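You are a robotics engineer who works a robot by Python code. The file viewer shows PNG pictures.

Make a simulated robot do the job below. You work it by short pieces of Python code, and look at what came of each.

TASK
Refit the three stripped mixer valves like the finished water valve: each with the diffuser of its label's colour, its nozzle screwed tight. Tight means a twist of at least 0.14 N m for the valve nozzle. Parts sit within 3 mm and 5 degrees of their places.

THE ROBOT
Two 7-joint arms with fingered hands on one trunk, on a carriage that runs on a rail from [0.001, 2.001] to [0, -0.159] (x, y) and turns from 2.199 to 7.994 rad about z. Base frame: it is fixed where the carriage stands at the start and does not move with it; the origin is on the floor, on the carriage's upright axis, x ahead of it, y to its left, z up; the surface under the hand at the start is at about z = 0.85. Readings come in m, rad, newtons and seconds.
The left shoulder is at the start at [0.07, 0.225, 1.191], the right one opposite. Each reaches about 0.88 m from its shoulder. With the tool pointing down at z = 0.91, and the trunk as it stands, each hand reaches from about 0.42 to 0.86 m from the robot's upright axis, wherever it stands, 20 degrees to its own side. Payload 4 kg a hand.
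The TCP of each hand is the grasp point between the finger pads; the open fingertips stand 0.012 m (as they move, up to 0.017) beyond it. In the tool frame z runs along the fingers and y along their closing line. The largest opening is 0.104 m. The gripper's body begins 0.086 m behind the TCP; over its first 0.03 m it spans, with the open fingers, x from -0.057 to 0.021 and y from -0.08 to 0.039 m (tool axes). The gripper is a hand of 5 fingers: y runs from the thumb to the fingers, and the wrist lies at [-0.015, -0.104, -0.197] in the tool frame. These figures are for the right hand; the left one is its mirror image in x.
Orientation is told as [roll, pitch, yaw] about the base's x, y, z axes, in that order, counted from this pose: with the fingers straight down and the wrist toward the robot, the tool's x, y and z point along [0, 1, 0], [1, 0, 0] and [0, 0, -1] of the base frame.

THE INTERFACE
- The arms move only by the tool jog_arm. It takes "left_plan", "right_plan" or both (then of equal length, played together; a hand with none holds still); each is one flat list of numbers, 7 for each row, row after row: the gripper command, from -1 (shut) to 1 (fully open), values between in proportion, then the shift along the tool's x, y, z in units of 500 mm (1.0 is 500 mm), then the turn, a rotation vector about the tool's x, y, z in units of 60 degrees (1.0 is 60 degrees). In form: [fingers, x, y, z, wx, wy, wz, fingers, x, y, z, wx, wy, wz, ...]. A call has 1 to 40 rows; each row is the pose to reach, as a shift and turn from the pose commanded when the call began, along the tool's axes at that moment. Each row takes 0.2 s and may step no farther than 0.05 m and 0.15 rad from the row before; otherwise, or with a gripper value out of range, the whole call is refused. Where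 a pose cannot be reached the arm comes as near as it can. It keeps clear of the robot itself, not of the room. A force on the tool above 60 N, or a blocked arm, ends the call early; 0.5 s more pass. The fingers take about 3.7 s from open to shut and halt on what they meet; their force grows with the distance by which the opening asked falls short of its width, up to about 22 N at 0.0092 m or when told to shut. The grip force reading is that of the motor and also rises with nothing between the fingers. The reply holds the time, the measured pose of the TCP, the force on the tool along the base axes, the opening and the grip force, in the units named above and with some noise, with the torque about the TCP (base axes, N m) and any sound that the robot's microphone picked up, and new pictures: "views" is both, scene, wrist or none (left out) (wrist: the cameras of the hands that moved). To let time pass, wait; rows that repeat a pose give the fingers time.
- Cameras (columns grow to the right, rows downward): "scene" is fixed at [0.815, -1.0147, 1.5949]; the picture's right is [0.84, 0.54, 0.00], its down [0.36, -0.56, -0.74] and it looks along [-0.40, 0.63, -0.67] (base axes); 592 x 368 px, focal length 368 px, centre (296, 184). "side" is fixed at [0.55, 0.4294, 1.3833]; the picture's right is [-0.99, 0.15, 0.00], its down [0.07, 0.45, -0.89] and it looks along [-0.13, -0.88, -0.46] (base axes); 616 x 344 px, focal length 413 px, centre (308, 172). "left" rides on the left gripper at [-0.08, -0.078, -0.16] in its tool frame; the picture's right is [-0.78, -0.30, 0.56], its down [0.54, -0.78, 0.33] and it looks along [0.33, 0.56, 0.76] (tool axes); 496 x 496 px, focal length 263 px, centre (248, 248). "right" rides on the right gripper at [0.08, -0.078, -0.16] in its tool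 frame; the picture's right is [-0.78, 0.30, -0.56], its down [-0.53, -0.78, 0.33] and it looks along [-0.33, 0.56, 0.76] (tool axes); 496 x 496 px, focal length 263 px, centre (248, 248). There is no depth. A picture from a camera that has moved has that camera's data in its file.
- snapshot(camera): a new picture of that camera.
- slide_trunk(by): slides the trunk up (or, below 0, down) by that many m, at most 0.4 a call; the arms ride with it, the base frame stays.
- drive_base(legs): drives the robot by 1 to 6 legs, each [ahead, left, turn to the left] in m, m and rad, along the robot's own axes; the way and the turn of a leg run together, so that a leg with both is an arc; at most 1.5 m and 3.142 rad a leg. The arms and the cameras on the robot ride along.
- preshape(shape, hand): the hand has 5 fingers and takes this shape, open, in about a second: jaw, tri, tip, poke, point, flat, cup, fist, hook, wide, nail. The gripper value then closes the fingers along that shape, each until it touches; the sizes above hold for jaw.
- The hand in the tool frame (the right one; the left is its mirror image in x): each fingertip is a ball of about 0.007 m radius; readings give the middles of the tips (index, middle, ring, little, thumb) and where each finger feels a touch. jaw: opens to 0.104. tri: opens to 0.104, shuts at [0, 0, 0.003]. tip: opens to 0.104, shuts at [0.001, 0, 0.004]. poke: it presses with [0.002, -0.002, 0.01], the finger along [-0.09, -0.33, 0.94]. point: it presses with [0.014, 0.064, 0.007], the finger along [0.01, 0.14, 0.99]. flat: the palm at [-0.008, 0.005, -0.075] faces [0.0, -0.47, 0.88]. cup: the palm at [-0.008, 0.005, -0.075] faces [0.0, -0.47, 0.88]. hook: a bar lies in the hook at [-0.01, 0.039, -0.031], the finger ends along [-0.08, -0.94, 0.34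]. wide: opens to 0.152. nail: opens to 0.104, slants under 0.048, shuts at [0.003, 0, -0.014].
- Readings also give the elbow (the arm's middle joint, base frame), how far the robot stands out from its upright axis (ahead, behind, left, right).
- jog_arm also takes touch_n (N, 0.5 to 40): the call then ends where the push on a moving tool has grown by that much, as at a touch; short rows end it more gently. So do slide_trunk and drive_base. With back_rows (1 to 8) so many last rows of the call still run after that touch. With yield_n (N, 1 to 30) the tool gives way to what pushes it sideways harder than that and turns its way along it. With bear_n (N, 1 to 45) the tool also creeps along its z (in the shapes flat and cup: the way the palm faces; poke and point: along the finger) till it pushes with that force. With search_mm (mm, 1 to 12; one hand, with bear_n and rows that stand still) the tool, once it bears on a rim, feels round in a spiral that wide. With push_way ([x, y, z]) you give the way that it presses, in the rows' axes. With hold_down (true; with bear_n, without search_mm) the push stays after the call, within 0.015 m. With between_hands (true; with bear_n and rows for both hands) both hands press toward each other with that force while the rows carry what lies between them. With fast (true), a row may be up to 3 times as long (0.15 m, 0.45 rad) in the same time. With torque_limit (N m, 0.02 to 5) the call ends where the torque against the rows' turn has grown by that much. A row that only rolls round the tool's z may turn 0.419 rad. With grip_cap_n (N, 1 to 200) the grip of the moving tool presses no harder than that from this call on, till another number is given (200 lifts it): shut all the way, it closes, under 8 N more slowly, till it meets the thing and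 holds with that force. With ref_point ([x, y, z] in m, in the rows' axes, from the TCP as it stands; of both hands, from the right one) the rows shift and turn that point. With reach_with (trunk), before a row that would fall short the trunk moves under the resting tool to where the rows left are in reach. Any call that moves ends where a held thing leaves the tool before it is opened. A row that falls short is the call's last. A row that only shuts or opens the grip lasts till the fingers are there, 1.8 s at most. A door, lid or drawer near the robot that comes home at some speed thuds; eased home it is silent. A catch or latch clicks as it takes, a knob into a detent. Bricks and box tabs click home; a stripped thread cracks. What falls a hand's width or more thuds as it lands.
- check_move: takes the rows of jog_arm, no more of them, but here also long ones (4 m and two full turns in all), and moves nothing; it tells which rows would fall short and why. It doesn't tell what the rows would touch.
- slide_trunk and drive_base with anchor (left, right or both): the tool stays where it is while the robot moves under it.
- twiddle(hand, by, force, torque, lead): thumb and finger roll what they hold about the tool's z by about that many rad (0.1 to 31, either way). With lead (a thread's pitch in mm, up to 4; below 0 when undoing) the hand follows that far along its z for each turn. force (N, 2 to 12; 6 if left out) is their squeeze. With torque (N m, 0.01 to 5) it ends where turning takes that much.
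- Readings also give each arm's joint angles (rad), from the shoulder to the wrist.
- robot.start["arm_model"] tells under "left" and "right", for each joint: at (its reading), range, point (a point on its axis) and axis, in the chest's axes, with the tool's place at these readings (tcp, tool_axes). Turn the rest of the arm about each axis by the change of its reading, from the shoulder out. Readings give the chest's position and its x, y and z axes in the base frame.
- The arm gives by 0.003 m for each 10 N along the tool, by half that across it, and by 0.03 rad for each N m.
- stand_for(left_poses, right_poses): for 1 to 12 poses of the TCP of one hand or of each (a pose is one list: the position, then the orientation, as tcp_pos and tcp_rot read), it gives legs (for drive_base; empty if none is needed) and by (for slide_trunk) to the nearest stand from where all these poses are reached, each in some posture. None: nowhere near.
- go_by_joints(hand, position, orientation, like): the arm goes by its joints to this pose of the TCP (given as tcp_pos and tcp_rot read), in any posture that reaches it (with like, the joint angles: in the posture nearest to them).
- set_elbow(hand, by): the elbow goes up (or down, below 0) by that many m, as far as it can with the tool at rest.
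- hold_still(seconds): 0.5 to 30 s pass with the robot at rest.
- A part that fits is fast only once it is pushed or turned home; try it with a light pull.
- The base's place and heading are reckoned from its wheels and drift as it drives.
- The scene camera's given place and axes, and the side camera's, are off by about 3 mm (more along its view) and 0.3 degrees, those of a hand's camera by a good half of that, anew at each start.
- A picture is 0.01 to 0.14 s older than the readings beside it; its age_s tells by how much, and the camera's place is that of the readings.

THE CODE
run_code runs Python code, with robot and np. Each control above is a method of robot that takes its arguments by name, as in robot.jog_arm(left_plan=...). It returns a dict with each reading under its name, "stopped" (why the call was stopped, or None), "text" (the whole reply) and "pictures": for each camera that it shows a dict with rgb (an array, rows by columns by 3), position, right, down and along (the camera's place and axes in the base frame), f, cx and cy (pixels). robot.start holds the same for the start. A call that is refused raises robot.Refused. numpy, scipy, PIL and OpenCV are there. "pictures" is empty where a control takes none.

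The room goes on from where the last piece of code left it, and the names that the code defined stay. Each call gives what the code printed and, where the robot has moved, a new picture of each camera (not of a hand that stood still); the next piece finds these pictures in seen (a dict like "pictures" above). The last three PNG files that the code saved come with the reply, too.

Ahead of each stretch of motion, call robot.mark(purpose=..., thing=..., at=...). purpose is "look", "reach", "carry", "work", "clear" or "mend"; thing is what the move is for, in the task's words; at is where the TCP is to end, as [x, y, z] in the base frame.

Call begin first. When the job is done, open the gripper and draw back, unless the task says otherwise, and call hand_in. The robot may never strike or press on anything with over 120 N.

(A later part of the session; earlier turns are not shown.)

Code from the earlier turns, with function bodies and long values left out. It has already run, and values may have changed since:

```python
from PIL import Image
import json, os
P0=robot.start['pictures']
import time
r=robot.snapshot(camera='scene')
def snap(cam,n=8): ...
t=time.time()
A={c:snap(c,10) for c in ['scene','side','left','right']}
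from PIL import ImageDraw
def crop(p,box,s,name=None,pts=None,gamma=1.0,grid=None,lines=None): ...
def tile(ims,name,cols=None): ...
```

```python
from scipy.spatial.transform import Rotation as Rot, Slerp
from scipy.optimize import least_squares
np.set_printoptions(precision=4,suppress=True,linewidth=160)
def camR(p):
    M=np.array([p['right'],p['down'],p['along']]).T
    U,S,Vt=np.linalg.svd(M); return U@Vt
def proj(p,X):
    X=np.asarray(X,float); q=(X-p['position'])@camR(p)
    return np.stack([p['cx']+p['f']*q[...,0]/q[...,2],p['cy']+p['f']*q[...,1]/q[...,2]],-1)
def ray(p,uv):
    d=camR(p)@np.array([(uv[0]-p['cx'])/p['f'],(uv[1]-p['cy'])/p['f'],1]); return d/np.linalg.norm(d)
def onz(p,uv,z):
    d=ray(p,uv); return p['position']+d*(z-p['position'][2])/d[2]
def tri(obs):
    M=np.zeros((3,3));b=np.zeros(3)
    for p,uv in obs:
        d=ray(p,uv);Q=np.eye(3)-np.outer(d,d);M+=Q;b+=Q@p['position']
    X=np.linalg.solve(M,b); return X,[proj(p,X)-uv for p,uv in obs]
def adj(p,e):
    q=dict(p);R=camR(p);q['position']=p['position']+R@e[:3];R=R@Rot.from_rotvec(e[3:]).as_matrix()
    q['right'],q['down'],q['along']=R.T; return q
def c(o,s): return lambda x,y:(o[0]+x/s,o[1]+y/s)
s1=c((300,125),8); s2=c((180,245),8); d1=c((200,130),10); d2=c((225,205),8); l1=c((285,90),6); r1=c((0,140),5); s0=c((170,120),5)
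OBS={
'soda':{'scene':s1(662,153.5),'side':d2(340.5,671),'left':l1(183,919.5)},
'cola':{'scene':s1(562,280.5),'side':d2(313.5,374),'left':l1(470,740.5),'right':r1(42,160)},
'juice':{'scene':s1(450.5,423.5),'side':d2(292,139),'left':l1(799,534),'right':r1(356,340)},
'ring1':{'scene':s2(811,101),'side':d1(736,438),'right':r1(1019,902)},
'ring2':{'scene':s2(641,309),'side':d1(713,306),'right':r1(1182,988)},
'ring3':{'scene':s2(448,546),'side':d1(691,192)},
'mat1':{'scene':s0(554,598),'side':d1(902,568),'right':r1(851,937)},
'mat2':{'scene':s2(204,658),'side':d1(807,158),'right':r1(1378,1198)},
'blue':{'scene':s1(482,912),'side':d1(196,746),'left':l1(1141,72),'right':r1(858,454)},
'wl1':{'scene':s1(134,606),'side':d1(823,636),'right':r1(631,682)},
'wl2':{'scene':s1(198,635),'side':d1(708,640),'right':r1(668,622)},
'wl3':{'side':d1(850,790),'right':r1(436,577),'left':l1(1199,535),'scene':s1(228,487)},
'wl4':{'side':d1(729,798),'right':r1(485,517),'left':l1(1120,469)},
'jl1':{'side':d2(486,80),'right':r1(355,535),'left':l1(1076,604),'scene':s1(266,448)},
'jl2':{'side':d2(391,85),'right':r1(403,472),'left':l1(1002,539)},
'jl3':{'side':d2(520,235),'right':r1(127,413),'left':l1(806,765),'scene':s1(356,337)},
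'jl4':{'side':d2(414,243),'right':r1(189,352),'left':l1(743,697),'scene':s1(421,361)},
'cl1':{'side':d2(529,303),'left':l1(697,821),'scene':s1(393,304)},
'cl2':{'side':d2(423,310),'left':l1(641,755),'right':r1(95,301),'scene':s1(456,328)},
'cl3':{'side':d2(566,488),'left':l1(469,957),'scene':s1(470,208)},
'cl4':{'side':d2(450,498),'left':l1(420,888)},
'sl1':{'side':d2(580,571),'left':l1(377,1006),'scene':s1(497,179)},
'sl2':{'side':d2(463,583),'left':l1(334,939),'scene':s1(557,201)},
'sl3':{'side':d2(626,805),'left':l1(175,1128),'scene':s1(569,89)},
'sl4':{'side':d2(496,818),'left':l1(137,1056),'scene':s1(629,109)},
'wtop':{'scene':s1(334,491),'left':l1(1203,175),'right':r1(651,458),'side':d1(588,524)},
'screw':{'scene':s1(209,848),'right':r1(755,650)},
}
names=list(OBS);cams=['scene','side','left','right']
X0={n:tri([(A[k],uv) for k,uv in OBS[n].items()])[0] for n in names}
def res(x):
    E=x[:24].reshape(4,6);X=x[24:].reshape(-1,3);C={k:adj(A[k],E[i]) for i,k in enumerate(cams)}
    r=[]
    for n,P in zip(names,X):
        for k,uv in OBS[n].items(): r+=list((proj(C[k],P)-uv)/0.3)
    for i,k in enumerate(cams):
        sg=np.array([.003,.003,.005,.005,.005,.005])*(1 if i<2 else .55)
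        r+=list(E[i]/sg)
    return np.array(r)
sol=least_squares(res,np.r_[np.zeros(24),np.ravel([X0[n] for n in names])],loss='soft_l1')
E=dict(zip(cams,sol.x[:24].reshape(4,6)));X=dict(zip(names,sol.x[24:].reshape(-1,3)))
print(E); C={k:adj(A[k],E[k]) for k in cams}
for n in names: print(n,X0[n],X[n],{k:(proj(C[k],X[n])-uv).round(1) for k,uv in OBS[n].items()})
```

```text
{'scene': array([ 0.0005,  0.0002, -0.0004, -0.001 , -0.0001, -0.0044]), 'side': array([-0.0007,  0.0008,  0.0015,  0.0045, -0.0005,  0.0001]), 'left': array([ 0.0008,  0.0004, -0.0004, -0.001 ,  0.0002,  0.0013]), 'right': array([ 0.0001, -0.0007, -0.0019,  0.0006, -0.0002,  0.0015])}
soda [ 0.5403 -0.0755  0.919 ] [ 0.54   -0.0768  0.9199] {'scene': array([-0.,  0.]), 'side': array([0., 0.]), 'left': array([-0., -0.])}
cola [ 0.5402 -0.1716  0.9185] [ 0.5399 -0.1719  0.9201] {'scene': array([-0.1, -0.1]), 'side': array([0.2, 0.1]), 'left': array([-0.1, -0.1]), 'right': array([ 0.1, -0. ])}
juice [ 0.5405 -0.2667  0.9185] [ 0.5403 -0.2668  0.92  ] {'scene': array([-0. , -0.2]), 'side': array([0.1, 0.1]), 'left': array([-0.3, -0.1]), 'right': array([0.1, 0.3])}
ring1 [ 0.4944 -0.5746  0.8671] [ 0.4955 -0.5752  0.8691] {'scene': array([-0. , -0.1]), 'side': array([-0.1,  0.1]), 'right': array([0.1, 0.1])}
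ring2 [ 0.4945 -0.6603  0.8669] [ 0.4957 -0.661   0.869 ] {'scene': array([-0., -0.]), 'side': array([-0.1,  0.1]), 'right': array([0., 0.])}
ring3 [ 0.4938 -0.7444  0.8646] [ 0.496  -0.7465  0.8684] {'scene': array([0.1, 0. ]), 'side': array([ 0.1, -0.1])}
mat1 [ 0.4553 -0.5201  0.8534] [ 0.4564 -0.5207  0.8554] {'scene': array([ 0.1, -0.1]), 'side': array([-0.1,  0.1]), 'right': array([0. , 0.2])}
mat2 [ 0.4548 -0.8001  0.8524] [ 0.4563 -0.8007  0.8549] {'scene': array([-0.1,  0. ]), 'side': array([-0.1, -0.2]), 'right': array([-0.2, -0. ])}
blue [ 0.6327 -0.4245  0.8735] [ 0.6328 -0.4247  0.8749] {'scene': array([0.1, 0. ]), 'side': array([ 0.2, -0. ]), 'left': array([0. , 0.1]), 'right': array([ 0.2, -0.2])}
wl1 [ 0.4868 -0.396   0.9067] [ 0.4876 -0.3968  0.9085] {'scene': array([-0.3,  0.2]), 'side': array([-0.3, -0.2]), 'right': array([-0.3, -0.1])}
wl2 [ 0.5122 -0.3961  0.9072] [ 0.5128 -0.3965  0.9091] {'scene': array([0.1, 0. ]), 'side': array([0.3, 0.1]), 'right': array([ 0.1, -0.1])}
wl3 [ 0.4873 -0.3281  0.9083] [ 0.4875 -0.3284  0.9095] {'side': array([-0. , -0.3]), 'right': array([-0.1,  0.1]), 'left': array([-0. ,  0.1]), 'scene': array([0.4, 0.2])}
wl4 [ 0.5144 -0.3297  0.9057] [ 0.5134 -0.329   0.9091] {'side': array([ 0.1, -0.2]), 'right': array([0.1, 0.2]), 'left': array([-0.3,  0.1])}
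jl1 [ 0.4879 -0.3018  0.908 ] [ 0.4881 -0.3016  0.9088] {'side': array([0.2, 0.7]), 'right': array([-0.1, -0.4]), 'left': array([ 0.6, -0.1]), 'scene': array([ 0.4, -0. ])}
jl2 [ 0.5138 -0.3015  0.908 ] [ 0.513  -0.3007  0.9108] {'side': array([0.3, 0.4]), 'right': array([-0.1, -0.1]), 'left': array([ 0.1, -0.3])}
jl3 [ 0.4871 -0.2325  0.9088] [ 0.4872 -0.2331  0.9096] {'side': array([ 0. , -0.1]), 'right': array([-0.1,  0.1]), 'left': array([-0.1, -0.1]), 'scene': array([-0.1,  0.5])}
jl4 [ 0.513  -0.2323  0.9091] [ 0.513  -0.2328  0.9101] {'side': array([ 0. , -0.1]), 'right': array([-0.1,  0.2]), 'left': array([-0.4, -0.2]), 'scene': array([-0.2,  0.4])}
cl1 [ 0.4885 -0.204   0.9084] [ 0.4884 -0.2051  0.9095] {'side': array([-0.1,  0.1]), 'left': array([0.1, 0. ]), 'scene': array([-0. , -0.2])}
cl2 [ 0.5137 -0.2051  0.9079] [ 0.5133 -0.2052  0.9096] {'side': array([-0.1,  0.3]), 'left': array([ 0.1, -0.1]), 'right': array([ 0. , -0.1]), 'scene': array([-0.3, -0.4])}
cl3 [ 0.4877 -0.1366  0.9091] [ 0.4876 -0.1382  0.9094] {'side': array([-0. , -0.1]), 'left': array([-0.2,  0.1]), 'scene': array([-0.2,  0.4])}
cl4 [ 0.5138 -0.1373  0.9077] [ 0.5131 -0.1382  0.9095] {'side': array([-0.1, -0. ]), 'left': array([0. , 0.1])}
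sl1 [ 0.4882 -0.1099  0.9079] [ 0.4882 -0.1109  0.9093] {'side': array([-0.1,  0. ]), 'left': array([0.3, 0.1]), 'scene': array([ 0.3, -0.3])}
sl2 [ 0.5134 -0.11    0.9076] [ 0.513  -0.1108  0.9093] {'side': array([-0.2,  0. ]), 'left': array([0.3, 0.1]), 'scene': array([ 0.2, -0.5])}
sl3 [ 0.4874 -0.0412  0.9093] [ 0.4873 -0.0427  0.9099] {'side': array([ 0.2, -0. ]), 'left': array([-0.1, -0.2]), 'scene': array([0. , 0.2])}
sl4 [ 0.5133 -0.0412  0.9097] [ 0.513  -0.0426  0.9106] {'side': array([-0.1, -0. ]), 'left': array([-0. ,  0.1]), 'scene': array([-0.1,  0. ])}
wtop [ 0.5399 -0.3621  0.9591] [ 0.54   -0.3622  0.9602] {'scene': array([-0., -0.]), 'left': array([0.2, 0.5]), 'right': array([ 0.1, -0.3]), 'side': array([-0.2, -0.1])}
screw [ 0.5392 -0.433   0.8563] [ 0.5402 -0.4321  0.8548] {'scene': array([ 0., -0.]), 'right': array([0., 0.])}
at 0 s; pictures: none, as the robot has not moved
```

```python
import cv2
from scipy.ndimage import gaussian_filter
def basis(a):
    a=np.asarray(a,float);a=a/np.linalg.norm(a);u=np.cross(a,[0,0,1] if abs(a[2])<.9 else [1,0,0]);u/=np.linalg.norm(u);return a,u,np.cross(a,u)
def circ(cn,a,r,n=40):
    a,u,v=basis(a);t=np.linspace(0,2*np.pi,n+1);return np.asarray(cn)+r*(np.outer(np.cos(t),u)+np.outer(np.sin(t),v))
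def sil(p,box,segs,ss=12):
    m=np.zeros(((box[3]-box[1])*ss,(box[2]-box[0])*ss),np.uint8)
    for pts in segs:
        uv=(proj(p,pts)-box[:2])*ss-0.5
        h=cv2.convexHull((uv*16).round().astype(np.int32))
        cv2.fillConvexPoly(m,h,255,cv2.LINE_8,4)
    return m.reshape(box[3]-box[1],ss,box[2]-box[0],ss).mean((1,3))/255
def difsegs(top,a,R,H,r,h):  # a: from the head's top toward the stem
    a=np.asarray(a)/np.linalg.norm(a)
    return [np.r_[circ(top,a,R),circ(top+a*H,a,R)],np.r_[circ(top+a*H,a,r),circ(top+a*(H+h),a,r)]]
for n,o in {'or_head':{'scene':s2(1205,528),'side':d1(130,419),'right':r1(1231,647)},'or_tip':{'scene':s2(1146,496),'side':d1(198,419),'right':r1(1219,676)},
            'br_head':{'scene':s2(525,704),'side':d1(545,171)},'br_tip':{'scene':s2(498,657),'side':d1(594,185)},
            'n1':{'scene':s2(1277,165),'side':d1(253,598),'right':r1(1010,587)},'n2':{'scene':s2(768,405),'side':d1(552,320),'right':r1(1217,895)},'n3':{'scene':s2(139,406),'side':d1(1016,186),'right':r1(1272,1318)}}.items():
    print(n,tri([(C[k],uv) for k,uv in o.items()]))
ims=[]
for k in cams:
    for P in [[.6328,-.4247,.865],[.648,-.648,.86],[.5403,-.2668,.92],[.54,-.362,.935]]:
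        uv=proj(C[k],P).round().astype(int)
        if not(0<uv[0]<A[k]['rgb'].shape[1]): ims.append(Image.new('RGB',(10,10)));continue
        ims.append(crop(C[k],(uv[0]-16,uv[1]-16,uv[0]+16,uv[1]+16),10,gamma=.8))
tile(ims,'a.png',4)
```

```text
or_head (array([ 0.6611, -0.6299,  0.8611]), [array([0.0629, 0.1481]), array([-0.0658, -0.2245]), array([-0.2742,  0.0873])])
or_tip (array([ 0.643 , -0.6296,  0.8601]), [array([0.1396, 0.0988]), array([-0.2319, -0.2892]), array([-0.3711,  0.3161])])
br_head (array([ 0.5402, -0.7695,  0.8684]), [array([0.1021, 0.0647]), array([ 0.0724, -0.0309])])
br_tip (array([ 0.5255, -0.7625,  0.8656]), [array([0.0849, 0.0548]), array([ 0.0613, -0.0272])])
n1 (array([ 0.6232, -0.515 ,  0.8628]), [array([ 0.2205, -0.2368]), array([0.1684, 0.2955]), array([0.4453, 0.1305])])
n2 (array([ 0.5421, -0.665 ,  0.8658]), [array([-0.0293, -0.0791]), array([-0.0128,  0.0857]), array([ 0.1053, -0.0035])])
n3 (array([ 0.393 , -0.7571,  0.8593]), [array([0.1925, 0.1697]), array([ 0.2088, -0.095 ]), array([ 0.0214, -0.0907])])
at 0 s; pictures: a.png
```

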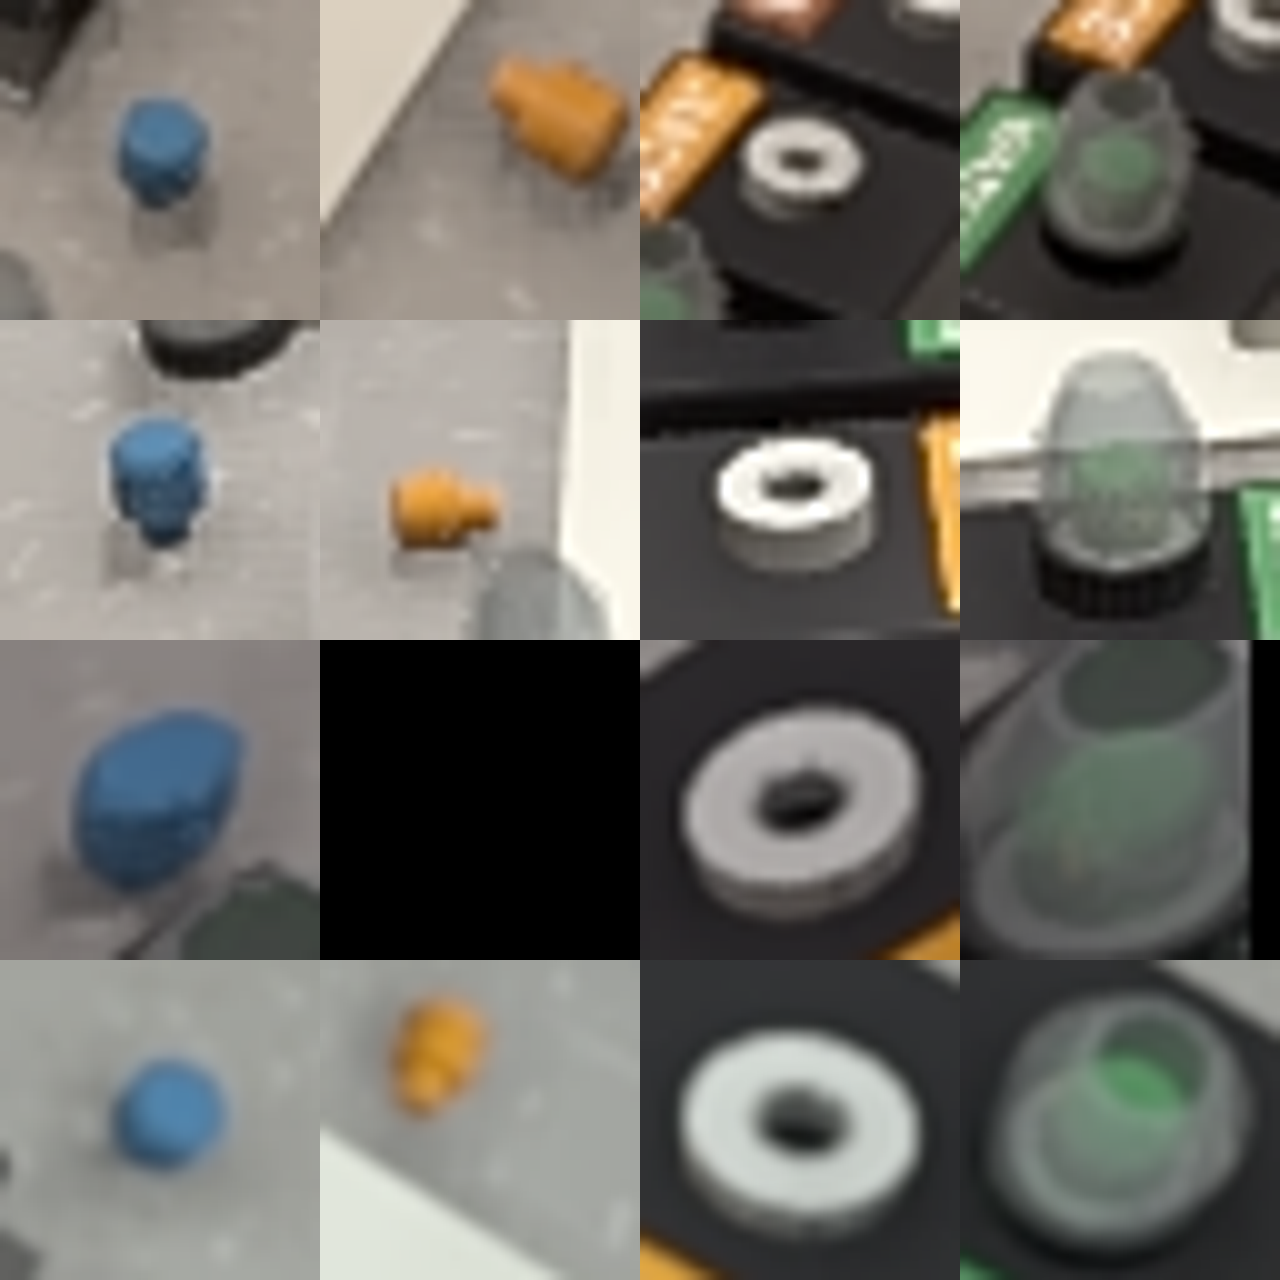

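```python
def alpha(p,box,P):
    a=np.asarray(p['rgb'],float)[box[1]:box[3],box[0]:box[2]]
    uv=(proj(p,P)-box[:2]).astype(int)
    fg=a[uv[1]-1:uv[1]+2,uv[0]-1:uv[0]+2].reshape(-1,3).mean(0)
    bg=np.median(np.r_[a[0],a[-1],a[:,0],a[:,-1]],0)
    co=np.linalg.lstsq(np.c_[fg,bg],a.reshape(-1,3).T,rcond=None)[0].T.reshape(a.shape[0],a.shape[1],2)
    f=np.clip(co[...,0],0,None);b=np.clip(co[...,1],0,None)
    al=f/(f+b+1e-6)
    w=(al>.85)*1.;fs=gaussian_filter(f*w,1.2)/(gaussian_filter(w,1.2)+1e-9);fs=np.where(gaussian_filter(w,1.2)>1e-3,fs,1)
    w=(al<.08)*1.;bs=gaussian_filter(b*w,1.2)/(gaussian_filter(w,1.2)+1e-9);bs=np.where(gaussian_filter(w,1.2)>1e-3,bs,1)
    return (f/fs)/(f/fs+b/bs+1e-6)
def boxat(p,P,w):
    uv=proj(p,P).round().astype(int);H,W=p['rgb'].shape[:2]
    return np.array([max(0,uv[0]-w),max(0,uv[1]-w),min(W,uv[0]+w),min(H,uv[1]+w)])
blur={'scene':.5,'side':.35,'left':.5,'right':.8}
D0={'blue':np.array([.6328,-.4247,.868]),'orange':np.array([.6611,-.6299,.8611]),'brown':np.array([.5402,-.7695,.867])}
data=[]
for n,ks in {'blue':cams,'orange':['scene','side','right'],'brown':['scene','side']}.items():
    for k in ks:
        b=boxat(C[k],D0[n],12);data.append((n,k,b,alpha(C[k],b,D0[n])))
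def axv(az,el): return np.array([np.cos(az)*np.cos(el),np.sin(az)*np.cos(el),np.sin(el)])
def poses(x): return {'blue':(x[4:7],np.array([0,0,-1.])),'orange':(x[7:10],axv(*x[10:12])),'brown':(x[12:15],axv(*x[15:17]))}
def res(x):
    Pz=poses(x);r=[]
    for n,k,b,al in data:
        d=(gaussian_filter(sil(C[k],b,difsegs(*Pz[n],*x[:4])),blur[k])-al)
        if n=='brown' and k=='side': d=d[:148-b[1]]
        r.append(d.ravel())
    return np.concatenate(r)
def fit(res,x0,st,it=12):
    x=np.array(x0,float);st=np.array(st,float)
    for i in range(it):
        r=res(x);J=np.array([(res(x+np.eye(len(x))[j]*st[j])-res(x-np.eye(len(x))[j]*st[j]))/2 for j in range(len(x))]).T
        d=np.linalg.solve(J.T@J+1e-3*np.eye(len(x)),-J.T@r);x+=np.clip(d,-5,5)*st*.8
    return x,np.sqrt(np.mean(res(x)**2))
x0=[.0105,.016,.005,.009,.6328,-.4247,.875,.669,-.63,.861,np.pi,0,.547,-.773,.866,2.7,0]
xd,e=fit(res,x0,[.0003]*10+[.03]*2+[.0003]*3+[.03]*2)
print(xd,e,poses(xd))
ims=[]
for n,k,b,al in data:
    t,a=poses(xd)[n];R,H,r,h=xd[:4]
    ims.append(crop(C[k],tuple(b),12,lines=[proj(C[k],circ(t+a*z,a,rr)) for z,rr in [(0,R),(H,R),(H,r),(H+h,r)]]))
tile(ims,'a.png',5)
ims=[]
N0={'n1':np.array([.6232,-.515,.8628]),'n2':np.array([.5421,-.665,.8658]),'n3':np.array([.393,-.7571,.8603]),'w':np.array([.54,-.362,.921])}
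for k in ['scene','side','right']:
    for n,P in N0.items():
        a=np.array([0,0,1.])
        ims.append(crop(C[k],tuple(boxat(C[k],P+[0,0,.012],16)),10,gamma=.7,lines=[proj(C[k],circ(P+a*z,a,rr)) for z,rr in [(-.011,.018),(0,.018),(.039,.009)]]))
tile(ims,'b.png',4)
```

```text
[ 0.0103  0.0156  0.0057  0.0091  0.6329 -0.4244  0.8753  0.6684 -0.6312  0.8596  3.0375 -0.0257  0.5467 -0.7729  0.8659  2.6783 -0.0202] 0.06133098942897243 {'blue': (array([ 0.6329, -0.4244,  0.8753]), array([ 0.,  0., -1.])), 'orange': (array([ 0.6684, -0.6312,  0.8596]), array([-0.9943,  0.1039, -0.0257])), 'brown': (array([ 0.5467, -0.7729,  0.8659]), array([-0.8944,  0.4468, -0.0202]))}
at 0 s; pictures: a.png, b.png
```

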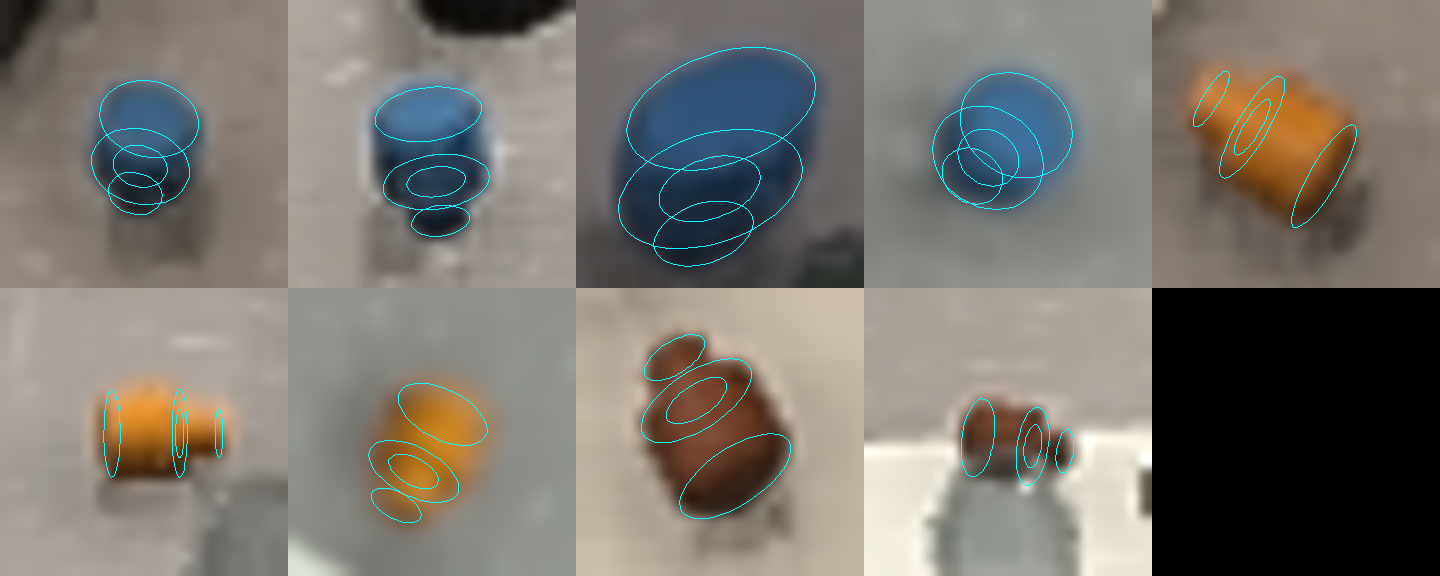

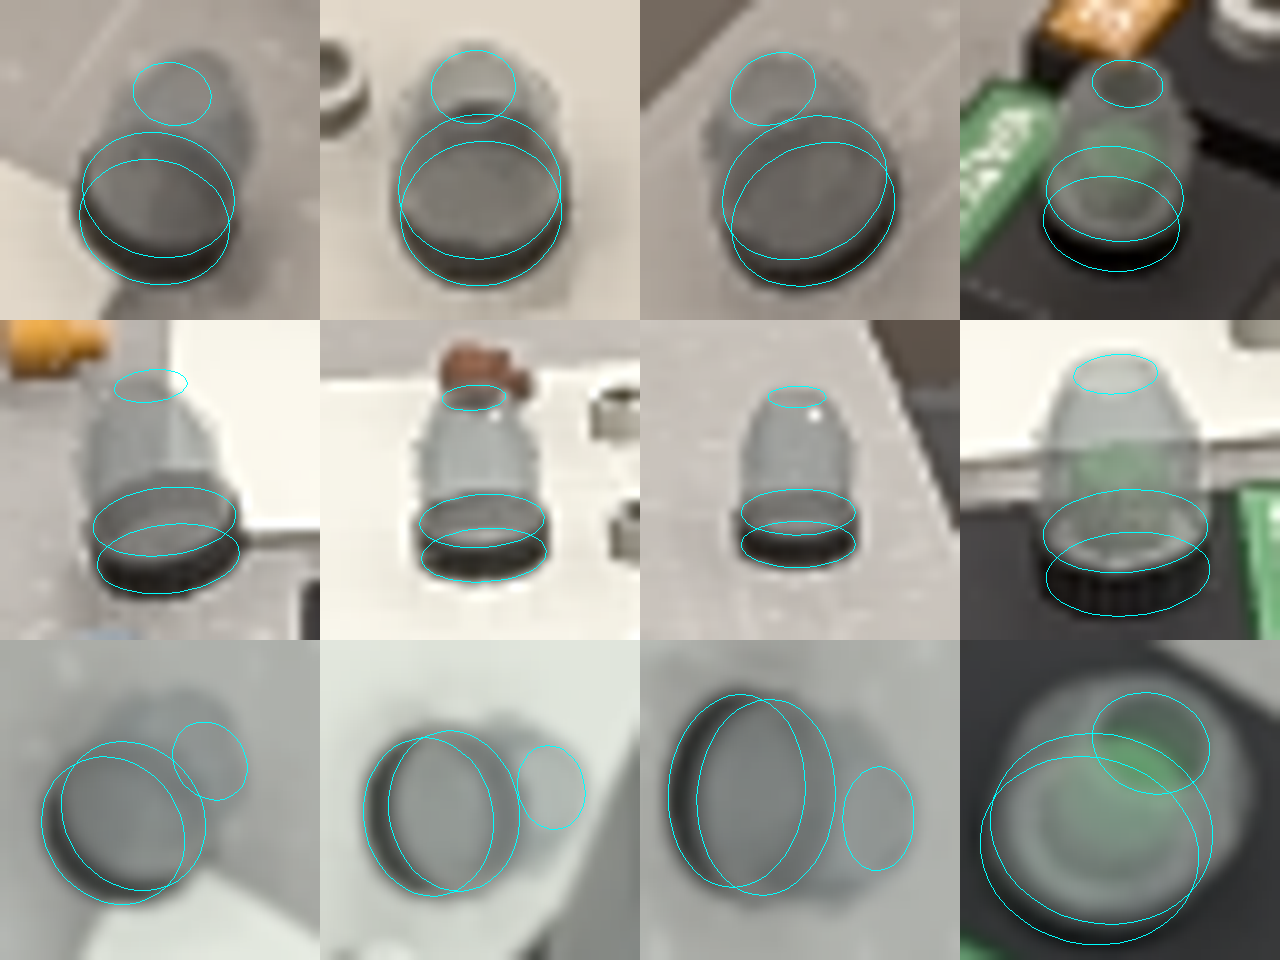

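```python
crop(A['scene'],(330,290,500,368),8,'a.png',grid=10,gamma=0.8)
crop(A['side'],(95,110,215,195),10,'b.png',grid=10,gamma=0.8)
tile([crop(A['side'],(320,0,500,150),5,gamma=.8),crop(A['scene'],(170,0,390,130),5,gamma=.8)],'c.png')
R0=np.array([[0,1,0],[1,0,0],[0,0,-1.]]).T
def rpy2R(r): return Rot.from_euler('xyz',r).as_matrix()@R0
def R2rpy(R): return Rot.from_matrix(R@R0.T).as_euler('xyz')
AM=robot.start['arm_model']
def fk(q,h='right',full=False):
    m=AM[h];R=np.eye(3);t=np.zeros(3);pts=[];axs=[]
    for i in range(7):
        p=np.array(m['point'][i]);a=np.array(m['axis'][i]);a=a/np.linalg.norm(a)
        pts.append(R@p+t);axs.append(R@a)
        Ri=Rot.from_rotvec(a*(q[i]-m['at'][i])).as_matrix()
        t=t+R@(p-Ri@p);R=R@Ri
    P=R@np.array(m['tcp'])+t;RR=R@np.array(m['tool_axes']).T
    return (P,RR,np.array(pts),np.array(axs)) if full else (P,RR)
print(fk(robot.start['right_joint angles'],full=True))
print([m for m in dir(robot) if not m.startswith('_')])
```

```text
(array([ 0.4137, -0.4624,  0.0347]), array([[-0.001 ,  1.    , -0.0019],
       [ 1.    ,  0.001 , -0.0011],
       [-0.0011, -0.0019, -1.    ]]), array([[ 0.07  , -0.155 ,  0.    ],
       [ 0.07  , -0.225 ,  0.    ],
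       [ 0.0784, -0.3265, -0.0059],
       [ 0.1112, -0.5631, -0.0047],
       [ 0.1787, -0.5485,  0.0735],
       [ 0.3096, -0.4774,  0.2321],
       [ 0.3426, -0.4774,  0.1881]]), array([[ 0.    , -1.    ,  0.    ],
       [-0.5752,  0.    , -0.818 ],
       [ 0.0823, -0.9949, -0.0579],
       [-0.7445, -0.1   ,  0.6601],
       [ 0.6021,  0.3266,  0.7286],
       [ 0.2676, -0.9423,  0.2011],
       [ 0.6003, -0.0003, -0.7998]]))
['Refused', 'start']
at 0 s; pictures: a.png, b.png
```

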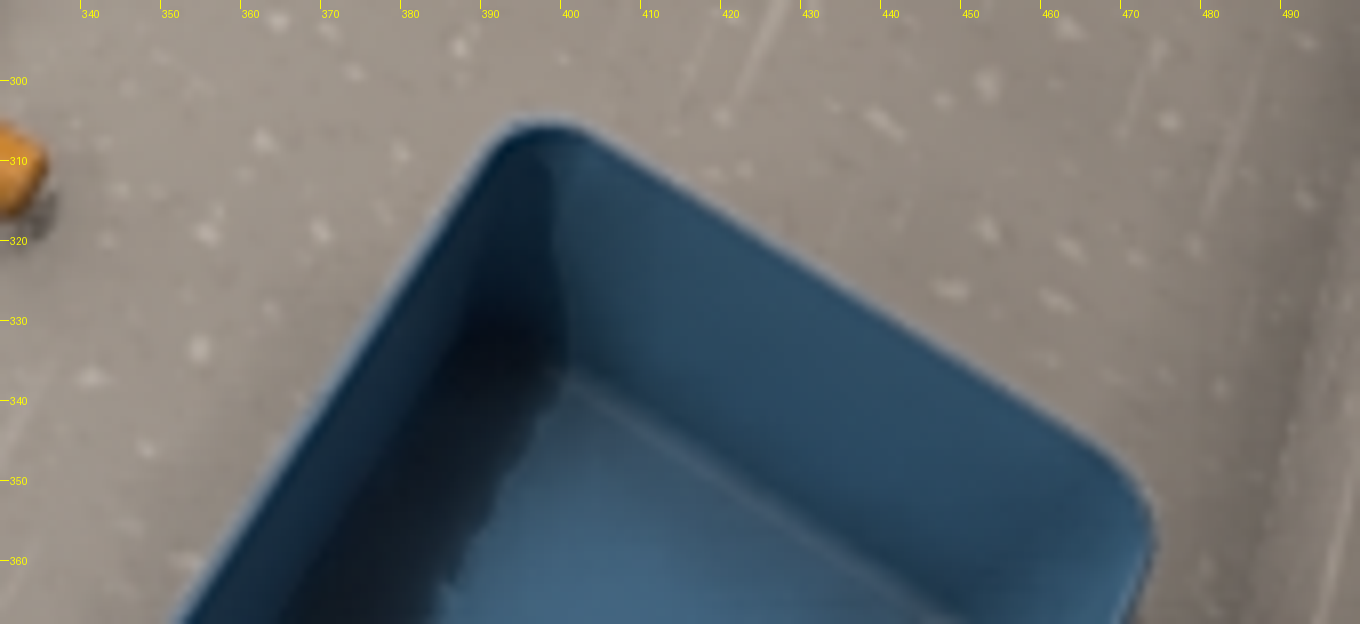

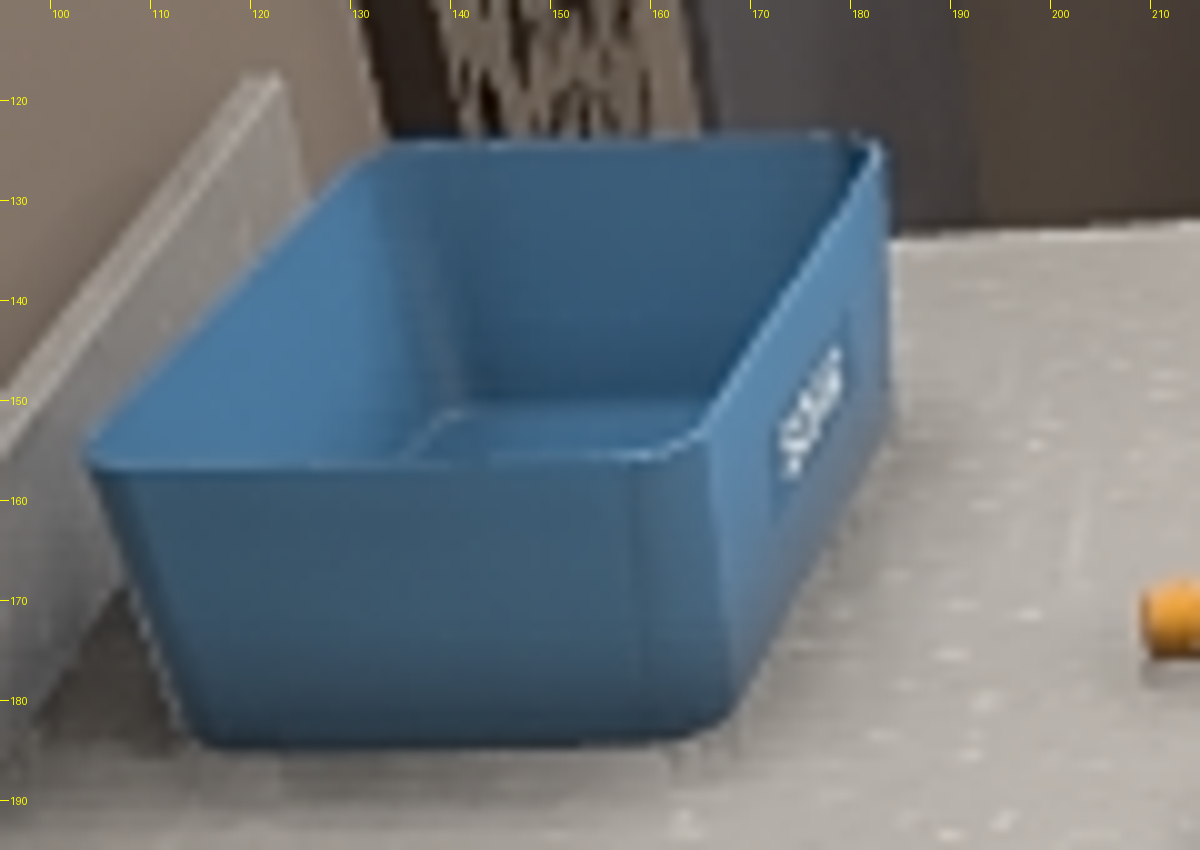

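```python
s3=c((330,290),8);d3=c((95,110),10)
print(tri([(C['scene'],s3(525,95)),(C['side'],d3(690,457))]))
print(tri([(C['scene'],s3(1175,490)),(C['side'],d3(75,467))]))
print(onz(C['side'],d3(888,133),.93),onz(C['side'],d3(385,142),.93),onz(C['side'],d3(715,742),.85),onz(C['side'],d3(190,752),.85))
print('table',onz(C['right'],(317,457),.85),onz(C['right'],(0,338),.85),onz(C['side'],d3(20,740),.85),onz(C['side'],d3(900,238),.85))
tile([crop(A['side'],(260,0,500,150),5,gamma=.8),crop(A['scene'],(170,0,390,130),5,gamma=.8)],'c.png',1)
crop(A['right'],(150,150,496,496),3,'b.png',gamma=.8)
```

```text
(array([ 0.775 , -0.5842,  0.9386]), [array([-0.2887, -0.086 ]), array([-0.2295,  0.0175])])
(array([ 0.9307, -0.5996,  0.9397]), [array([-1.1468, -0.1978]), array([-0.7912, -0.0907])])
[ 0.7562 -0.8488  0.93  ] [ 0.9115 -0.8639  0.93  ] [ 0.7831 -0.5948  0.85  ] [ 0.9215 -0.6099  0.85  ]
table [ 0.3445 -0.971   0.85  ] [ 0.3399 -0.2997  0.85  ] [ 0.9687 -0.6238  0.85  ] [ 0.776  -0.9655  0.85  ]
at 0 s; pictures: c.png, b.png
```

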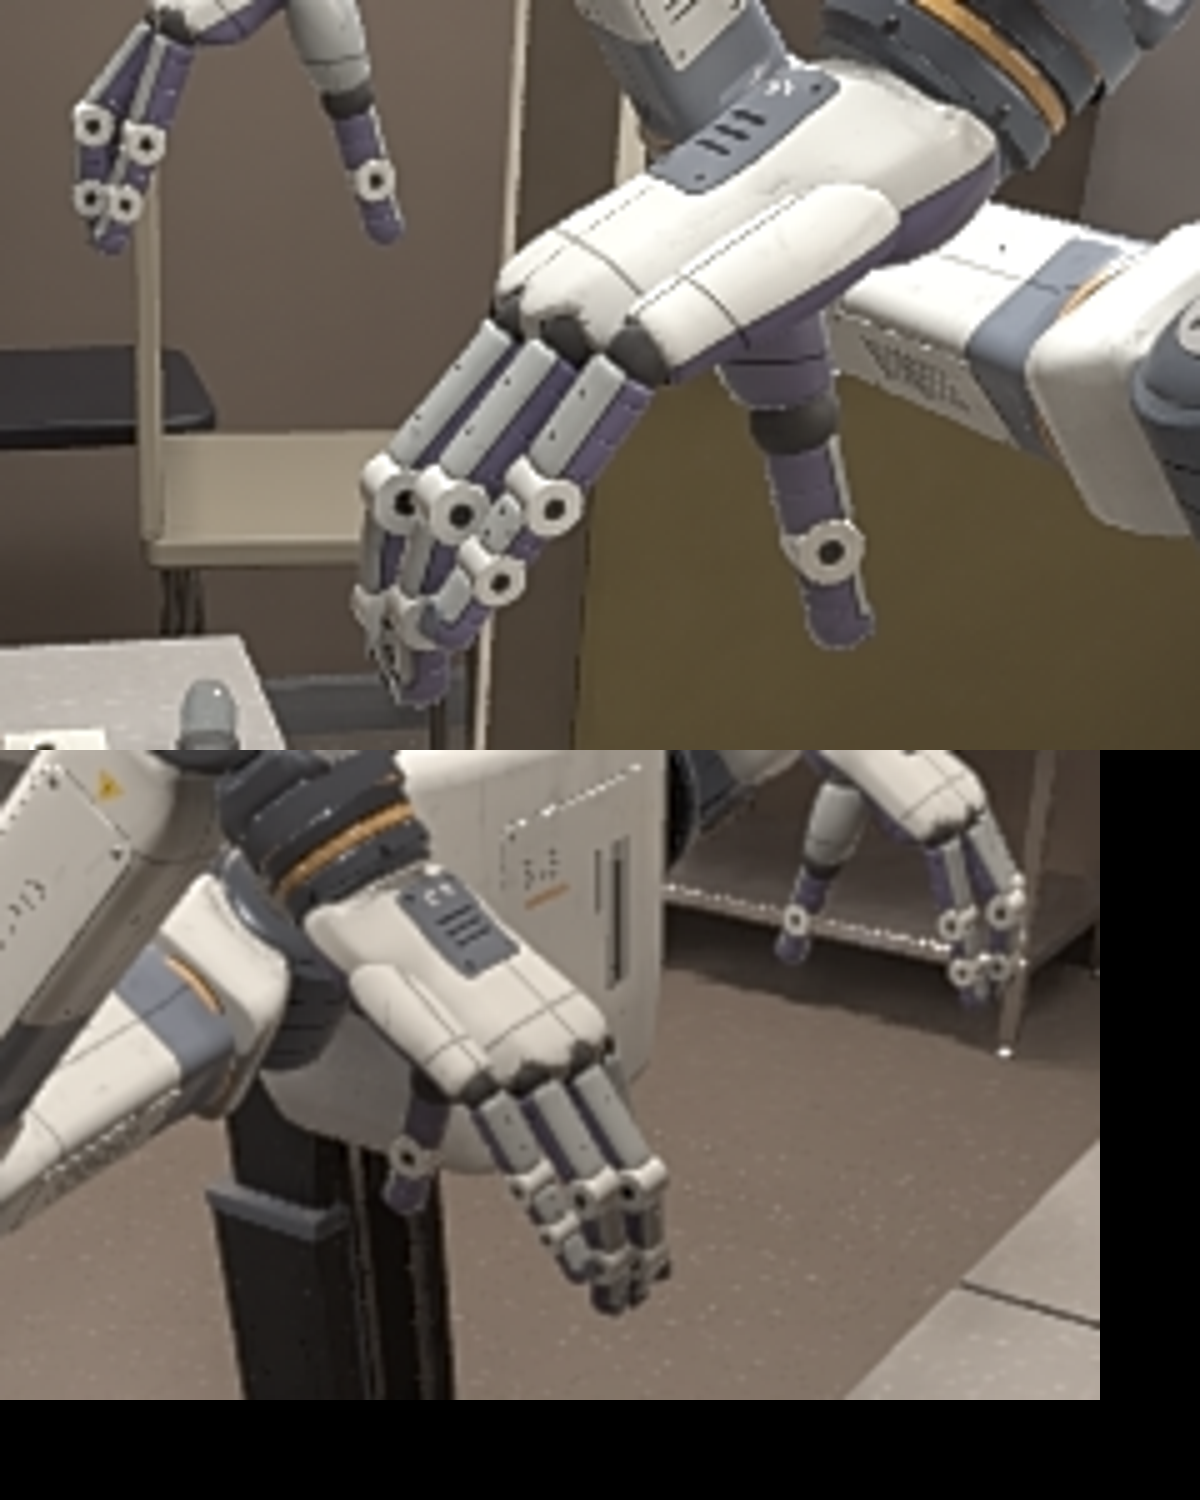

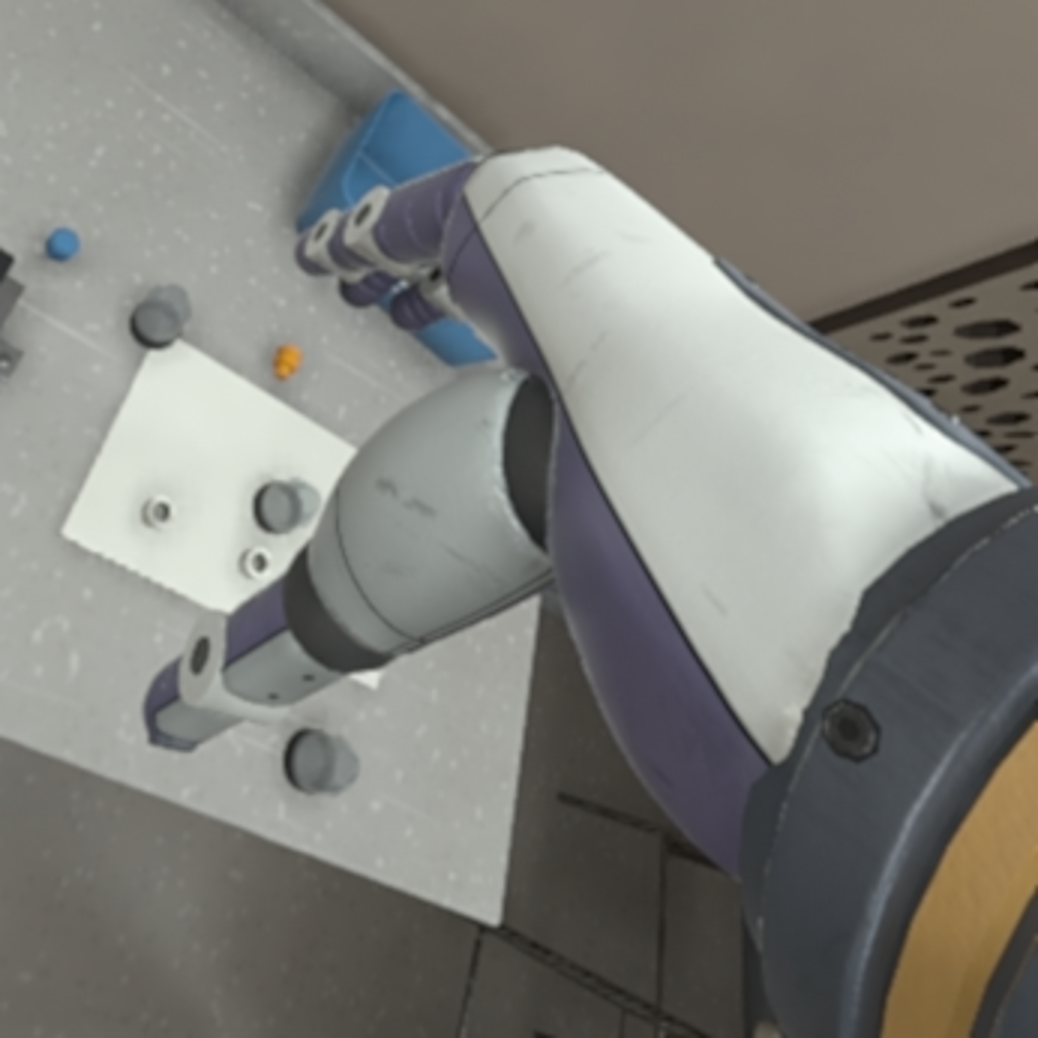

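```python
def Rz(a): return Rot.from_euler('z',a).as_matrix()
rad=np.radians
def ori(yaw,tilt=0,pitch=0):
    # tilt>0: the tool's +x side goes down (turn about tool y); pitch about tool x
    return Rz(rad(yaw))@R0@Rot.from_euler('x',rad(pitch)).as_matrix()@Rot.from_euler('y',-rad(tilt)).as_matrix()
print(ori(-90,45))
def rodr(a,t):
    K=np.array([[0,-a[2],a[1]],[a[2],0,-a[0]],[-a[1],a[0],0]]);return np.eye(3)+np.sin(t)*K+(1-np.cos(t))*K@K
MM={h:(np.array(AM[h]['point']),np.array(AM[h]['axis'])/np.linalg.norm(AM[h]['axis'],axis=1)[:,None],np.array(AM[h]['at']),np.array(AM[h]['range']),np.array(AM[h]['tcp']),np.array(AM[h]['tool_axes']).T) for h in AM}
def fk(q,h='right'):
    Pp,Ax,at,rg,tcp,ta=MM[h];R=np.eye(3);t=np.zeros(3);pts=[];axs=[]
    for i in range(7):
        pts.append(R@Pp[i]+t);axs.append(R@Ax[i]);Ri=rodr(Ax[i],q[i]-at[i]);t=t+R@(Pp[i]-Ri@Pp[i]);R=R@Ri
    return R@tcp+t,R@ta,np.array(pts),np.array(axs)
def ik(P,R,q0,h='right',chest=(0,0,1.192),hd=0,it=60,null=.1):
    B=Rz(hd);P=B.T@(np.array(P)-chest);R=B.T@R;q=np.array(q0,float);rg=MM[h][3];mid=rg.mean(1);half=(rg[:,1]-rg[:,0])/2
    for i in range(it):
        p,r,pts,axs=fk(q,h);e=np.r_[P-p,.25*Rot.from_matrix(R@r.T).as_rotvec()]
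        J=np.r_[np.cross(axs,p-pts).T,.25*axs.T]
        for k in range(2):
            Ji=J.T@np.linalg.inv(J@J.T+1e-4*np.eye(6));dq=Ji@e
            if i<it-10 and null: dq+=(np.eye(7)-Ji@J)@(-null*3*((q-mid)/half)**5)
            blk=((q<=rg[:,0]+.021)&(dq<0))|((q>=rg[:,1]-.021)&(dq>0))
            if not blk.any():break
            J=J*~blk
        m=np.abs(dq).max()
        if m>.3:dq*=.3/m
        q=np.clip(q+dq,rg[:,0]+.02,rg[:,1]-.02)
    p,r,pts,axs=fk(q,h);e=np.r_[P-p,.25*Rot.from_matrix(R@r.T).as_rotvec()]
    return q,np.linalg.norm(e),np.minimum(q-rg[:,0],rg[:,1]-q).min(),B@pts[3]+chest
q0=robot.start['right_joint angles']
tests={'blue0':([.633,-.424,.87],ori(0)),'or0':([.661,-.63,.864],ori(-96,0)),'or25':([.661,-.63,.864],ori(-96,25)),'or45':([.661,-.63,.864],ori(-96,45)),'or60':([.661,-.63,.864],ori(-96,60)),
'orB':([.661,-.63,.864],ori(84,0)),
'br0':([.54,-.77,.868],ori(-116,0)),'br45':([.54,-.77,.868],ori(-116,45)),'br60':([.54,-.77,.868],ori(-116,60)),'brB':([.54,-.77,.868],ori(64,0)),'brB20':([.54,-.77,.868],ori(64,-20)),
'n3':([.393,-.757,.88],ori(-30)),'soda':([.54,-.077,.94],ori(30)),'juA':([.54,-.267,.93],ori(20,-40)),'juB':([.54,-.267,.93],ori(0,70)),'juB2':([.54,-.267,.93],ori(-60,70))}
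for ch,hd in [((0,0,1.192),0),((0,-.159,1.192),0),((0,-.159,1.192),rad(30))]:
    print(ch,hd)
    for n,(P,R) in tests.items():
        q,e,m,el=ik(P,R,q0,chest=ch,hd=hd);print('  ',n,q.round(2),round(e,4),round(m,2),el.round(2))
```

```text
[[ 0.7071  0.     -0.7071]
 [ 0.     -1.     -0.    ]
 [-0.7071  0.     -0.7071]]
(0, 0, 1.192) 0
   blue0 [ 0.69  0.96 -0.62  1.45  0.93 -1.04  0.27] 0.0 0.96 [ 0.21 -0.5   1.04]
   or0 [ 1.33  0.48 -0.55  0.05  0.01 -1.22  1.39] 0.0102 0.02 [ 0.37 -0.37  1.13]
   or25 [ 1.24  0.54 -0.76  0.35  0.1  -1.67  1.18] 0.0833 0.32 [ 0.36 -0.39  1.11]
   or45 [ 1.27  0.54 -1.04  0.35  0.2  -1.87  1.  ] 0.1391 0.14 [ 0.36 -0.38  1.11]
   or60 [ 1.27  0.53 -1.21  0.35  0.24 -1.99  0.85] 0.1752 0.02 [ 0.36 -0.38  1.11]
   orB [ 1.24  0.81 -0.56  0.35  1.24 -1.81 -2.05] 0.129 0.2 [ 0.31 -0.46  1.13]
   br0 [ 1.29  0.73 -0.55  0.08  0.07 -1.28  1.46] 0.0197 0.04 [ 0.33 -0.44  1.14]
   br45 [ 1.29  0.69 -0.77  0.11  0.07 -1.67  1.05] 0.1287 0.08 [ 0.33 -0.43  1.13]
   br60 [ 1.24  0.78 -1.05  0.35  0.17 -1.99  0.82] 0.1855 0.02 [ 0.31 -0.45  1.12]
   brB [ 1.37  0.97 -0.48  0.05  1.11 -1.77 -2.14] 0.1301 0.02 [ 0.27 -0.5   1.17]
   brB20 [ 1.22  1.02 -0.44  0.35  1.04 -1.99 -1.87] 0.1824 0.02 [ 0.25 -0.51  1.15]
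   n3 [ 0.85  1.72 -1.37  1.28  1.8  -0.46  0.06] 0.0 0.85 [ 0.05 -0.56  1.22]
   soda [ 1.14  0.69 -1.22  1.97  0.89 -1.25  0.69] 0.0 0.55 [ 0.32 -0.43  1.08]
   juA [ 0.48  0.96 -0.39  1.63  1.71 -1.12  0.06] 0.0 0.89 [ 0.18 -0.5   1.02]
   juB [ 1.63  0.4  -2.22  1.85  0.61 -1.98  1.11] 0.0 0.02 [ 0.39 -0.34  1.2 ]
   juB2 [ 1.66  0.03 -2.55  0.94  1.68 -1.99  1.25] 0.0141 0.02 [ 0.41 -0.22  1.2 ]
(0, -0.159, 1.192) 0
   blue0 [ 0.83  0.79 -0.88  1.65  0.69 -1.19  0.69] 0.0 0.82 [ 0.26 -0.62  1.03]
   or0 [ 1.08  0.56 -0.86  0.85  0.35 -1.74  1.75] 0.0 0.27 [ 0.34 -0.55  1.06]
   or25 [ 1.36  0.24 -1.13  0.05  0.45 -1.68  1.35] 0.0374 0.02 [ 0.4  -0.45  1.13]
   or45 [ 1.36  0.23 -1.46  0.05  0.66 -1.87  1.15] 0.0932 0.02 [ 0.4  -0.44  1.12]
   or60 [ 1.34  0.21 -1.57  0.05  0.68 -1.88  0.98] 0.121 0.02 [ 0.4  -0.44  1.12]
   orB [ 1.21  0.63 -0.61  0.35  1.37 -1.69 -1.86] 0.0419 0.32 [ 0.34 -0.57  1.11]
   br0 [ 1.08  0.98 -1.13  1.05  0.75 -1.76  2.02] 0.0 0.25 [ 0.25 -0.66  1.1 ]
   br45 [ 1.33  0.51 -1.38  0.05  0.69 -1.88  1.19] 0.0681 0.02 [ 0.37 -0.53  1.12]
   br60 [ 1.31  0.5  -1.55  0.05  0.79 -1.9   1.02] 0.102 0.02 [ 0.37 -0.53  1.11]
   brB [ 1.18  0.88 -0.62  0.19  1.51 -1.64 -1.89] 0.0047 0.16 [ 0.29 -0.64  1.12]
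   brB20 [ 1.14  0.89 -0.53  0.35  1.37 -1.92 -1.61] 0.0716 0.09 [ 0.28 -0.64  1.12]
   n3 [ 0.69  1.85 -1.26  1.89  0.9  -0.54  1.13] 0.0 0.62 [ 0.03 -0.72  1.25]
   soda [ 1.31  0.27 -1.43  1.73  0.81 -1.28  0.95] 0.0 0.67 [ 0.39 -0.45  1.11]
   juA [ 0.63  0.76 -0.65  1.81  1.35 -1.    0.49] 0.0 0.7 [ 0.23 -0.61  1.  ]
   juB [ 1.68 -0.11 -2.27  1.53  1.   -1.96  1.21] 0.0 0.05 [ 0.41 -0.33  1.22]
   juB2 [ 1.67 -0.26 -2.55  0.83  1.9  -1.99  1.34] 0.0526 0.02 [ 0.4  -0.29  1.21]
(0, -0.159, 1.192) 0.5235987755982988
   blue0 [ 0.65  1.76 -1.18  1.98  0.76 -0.69  1.3 ] 0.0 0.53 [ 0.32 -0.62  1.23]
   or0 [ 0.64  1.53 -1.01  1.34  1.04 -1.52  2.12] 0.0 0.49 [ 0.37 -0.6   1.17]
   or25 [ 1.1   1.23 -1.37  0.8   1.05 -1.79  1.61] 0.0 0.22 [ 0.43 -0.53  1.14]
   or45 [ 1.17  0.85 -0.93  0.07  0.38 -1.85  1.06] 0.0267 0.04 [ 0.49 -0.42  1.11]
   or60 [-1.13  2.24 -0.23  0.8   2.22 -1.54  1.34] 0.1364 0.02 [ 0.48 -0.46  1.26]
   orB [ 0.66  1.27 -0.48  0.33  1.88 -1.7  -2.01] 0.0 0.29 [ 0.4  -0.56  1.12]
   br0 [ 0.58  1.82 -1.35  1.32  1.4  -1.26  2.22] 0.0 0.75 [ 0.31 -0.62  1.25]
   br45 [ 0.68  1.18 -0.3   0.33  0.27 -1.98  1.08] 0.0349 0.03 [ 0.42 -0.54  1.1 ]
   br60 [ 0.99  1.08 -0.52  0.05  0.04 -1.87  0.81] 0.0785 0.02 [ 0.45 -0.5   1.11]
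   brB [ 2.71  1.87 -2.24  0.33  1.65 -1.73 -1.98] 0.0 0.25 [ 0.32 -0.62  1.11]
   brB20 [ 0.01  1.43 -0.53  0.22  2.53 -1.81 -1.84] 0.049 0.18 [ 0.36 -0.6   1.13]
   n3 [ 1.    2.44 -2.03  1.84  0.85 -0.12  1.21] 0.0 0.12 [ 0.1  -0.63  1.32]
   soda [ 1.11  0.98 -1.22  2.19  0.75 -1.41  1.16] 0.0 0.33 [ 0.47 -0.46  1.11]
   juA [ 1.16  1.82 -1.65  2.12  2.01 -0.26  0.23] 0.0 0.39 [ 0.29 -0.64  1.22]
   juB [ 1.84  0.42 -2.55  1.99  1.21 -1.97  1.63] 0.0 0.02 [ 0.5  -0.28  1.26]
   juB2 [ 1.78  0.48 -2.55  1.36  1.94 -1.99  1.7 ] 0.0268 0.02 [ 0.51 -0.3   1.24]
at 0 s; pictures: none, as the robot has not moved
```

```python
robot.mark(purpose='reach',thing='blue diffuser',at=[0.633,-0.424,0.872])
st=robot.preshape(shape='tip',hand='right')
print(st['text'])
B={k:snap(k,4) for k in ['side','scene','right']}
tile([crop(B['side'],(250,0,370,70),8,gamma=.8),crop(B['scene'],(200,0,330,125),8,gamma=.8)],'c.png',1)
```

```text
t: 0.9
left_tcp_pos: [0.3773, -0.0573, 1.1945]
left_tcp_rot: [-0.002, -0.002, 0.0]
left_ft_force: [0.1, -0.7, -0.5]
left_wrist_torque: [0.0, 0.0, 0.0]
left_gripper_width: 0.1038
left_finger_force: 0.1
left_shape: jaw
left_fingertips: [[-0.0061, 0.0581, 0.0033], [0.0114, 0.059, 0.0034], [0.0274, 0.0602, 0.0004], [0.0425, 0.0567, -0.0194], [0.0003, -0.0589, 0.0021]]
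left_joint angles: [2.288, 0.206, -1.517, 2.0, 1.663, -1.604, 1.799]
left_elbow: [0.3221, 0.2747, 1.4156]
right_tcp_pos: [0.4127, -0.4618, 1.2269]
right_tcp_rot: [0.0, -0.001, 0.0]
right_ft_force: [0.2, -0.7, -0.1]
right_wrist_torque: [-0.03, 0.01, 0.0]
right_gripper_width: 0.1031
right_finger_force: 0.1
right_shape: tip
right_fingertips: [[0.0008, 0.058, 0.0031], [-0.0081, -0.0035, -0.0426], [-0.0255, -0.0077, -0.0495], [-0.0372, -0.0092, -0.0554], [0.0008, -0.0592, 0.0018]]
right_joint angles: [0.958, 1.47, -0.112, 1.894, 1.543, -1.794, 0.34]
right_elbow: [0.1123, -0.5631, 1.186]
trunk travel left (down, up): [-0.686, 0.254]
robot x, y, heading: [0.0015, 0.0027, 0.003]
stands out: [0.481, 0.228, 2.221, 0.628]
chest position: [0.0004, -0.0009, 1.1922]
chest axes: [[1.0, 0.0, 0.0], [0.0, 1.0, 0.0], [0.0, 0.0, 1.0]]
at 1 s; pictures: scene, side, c.png
```

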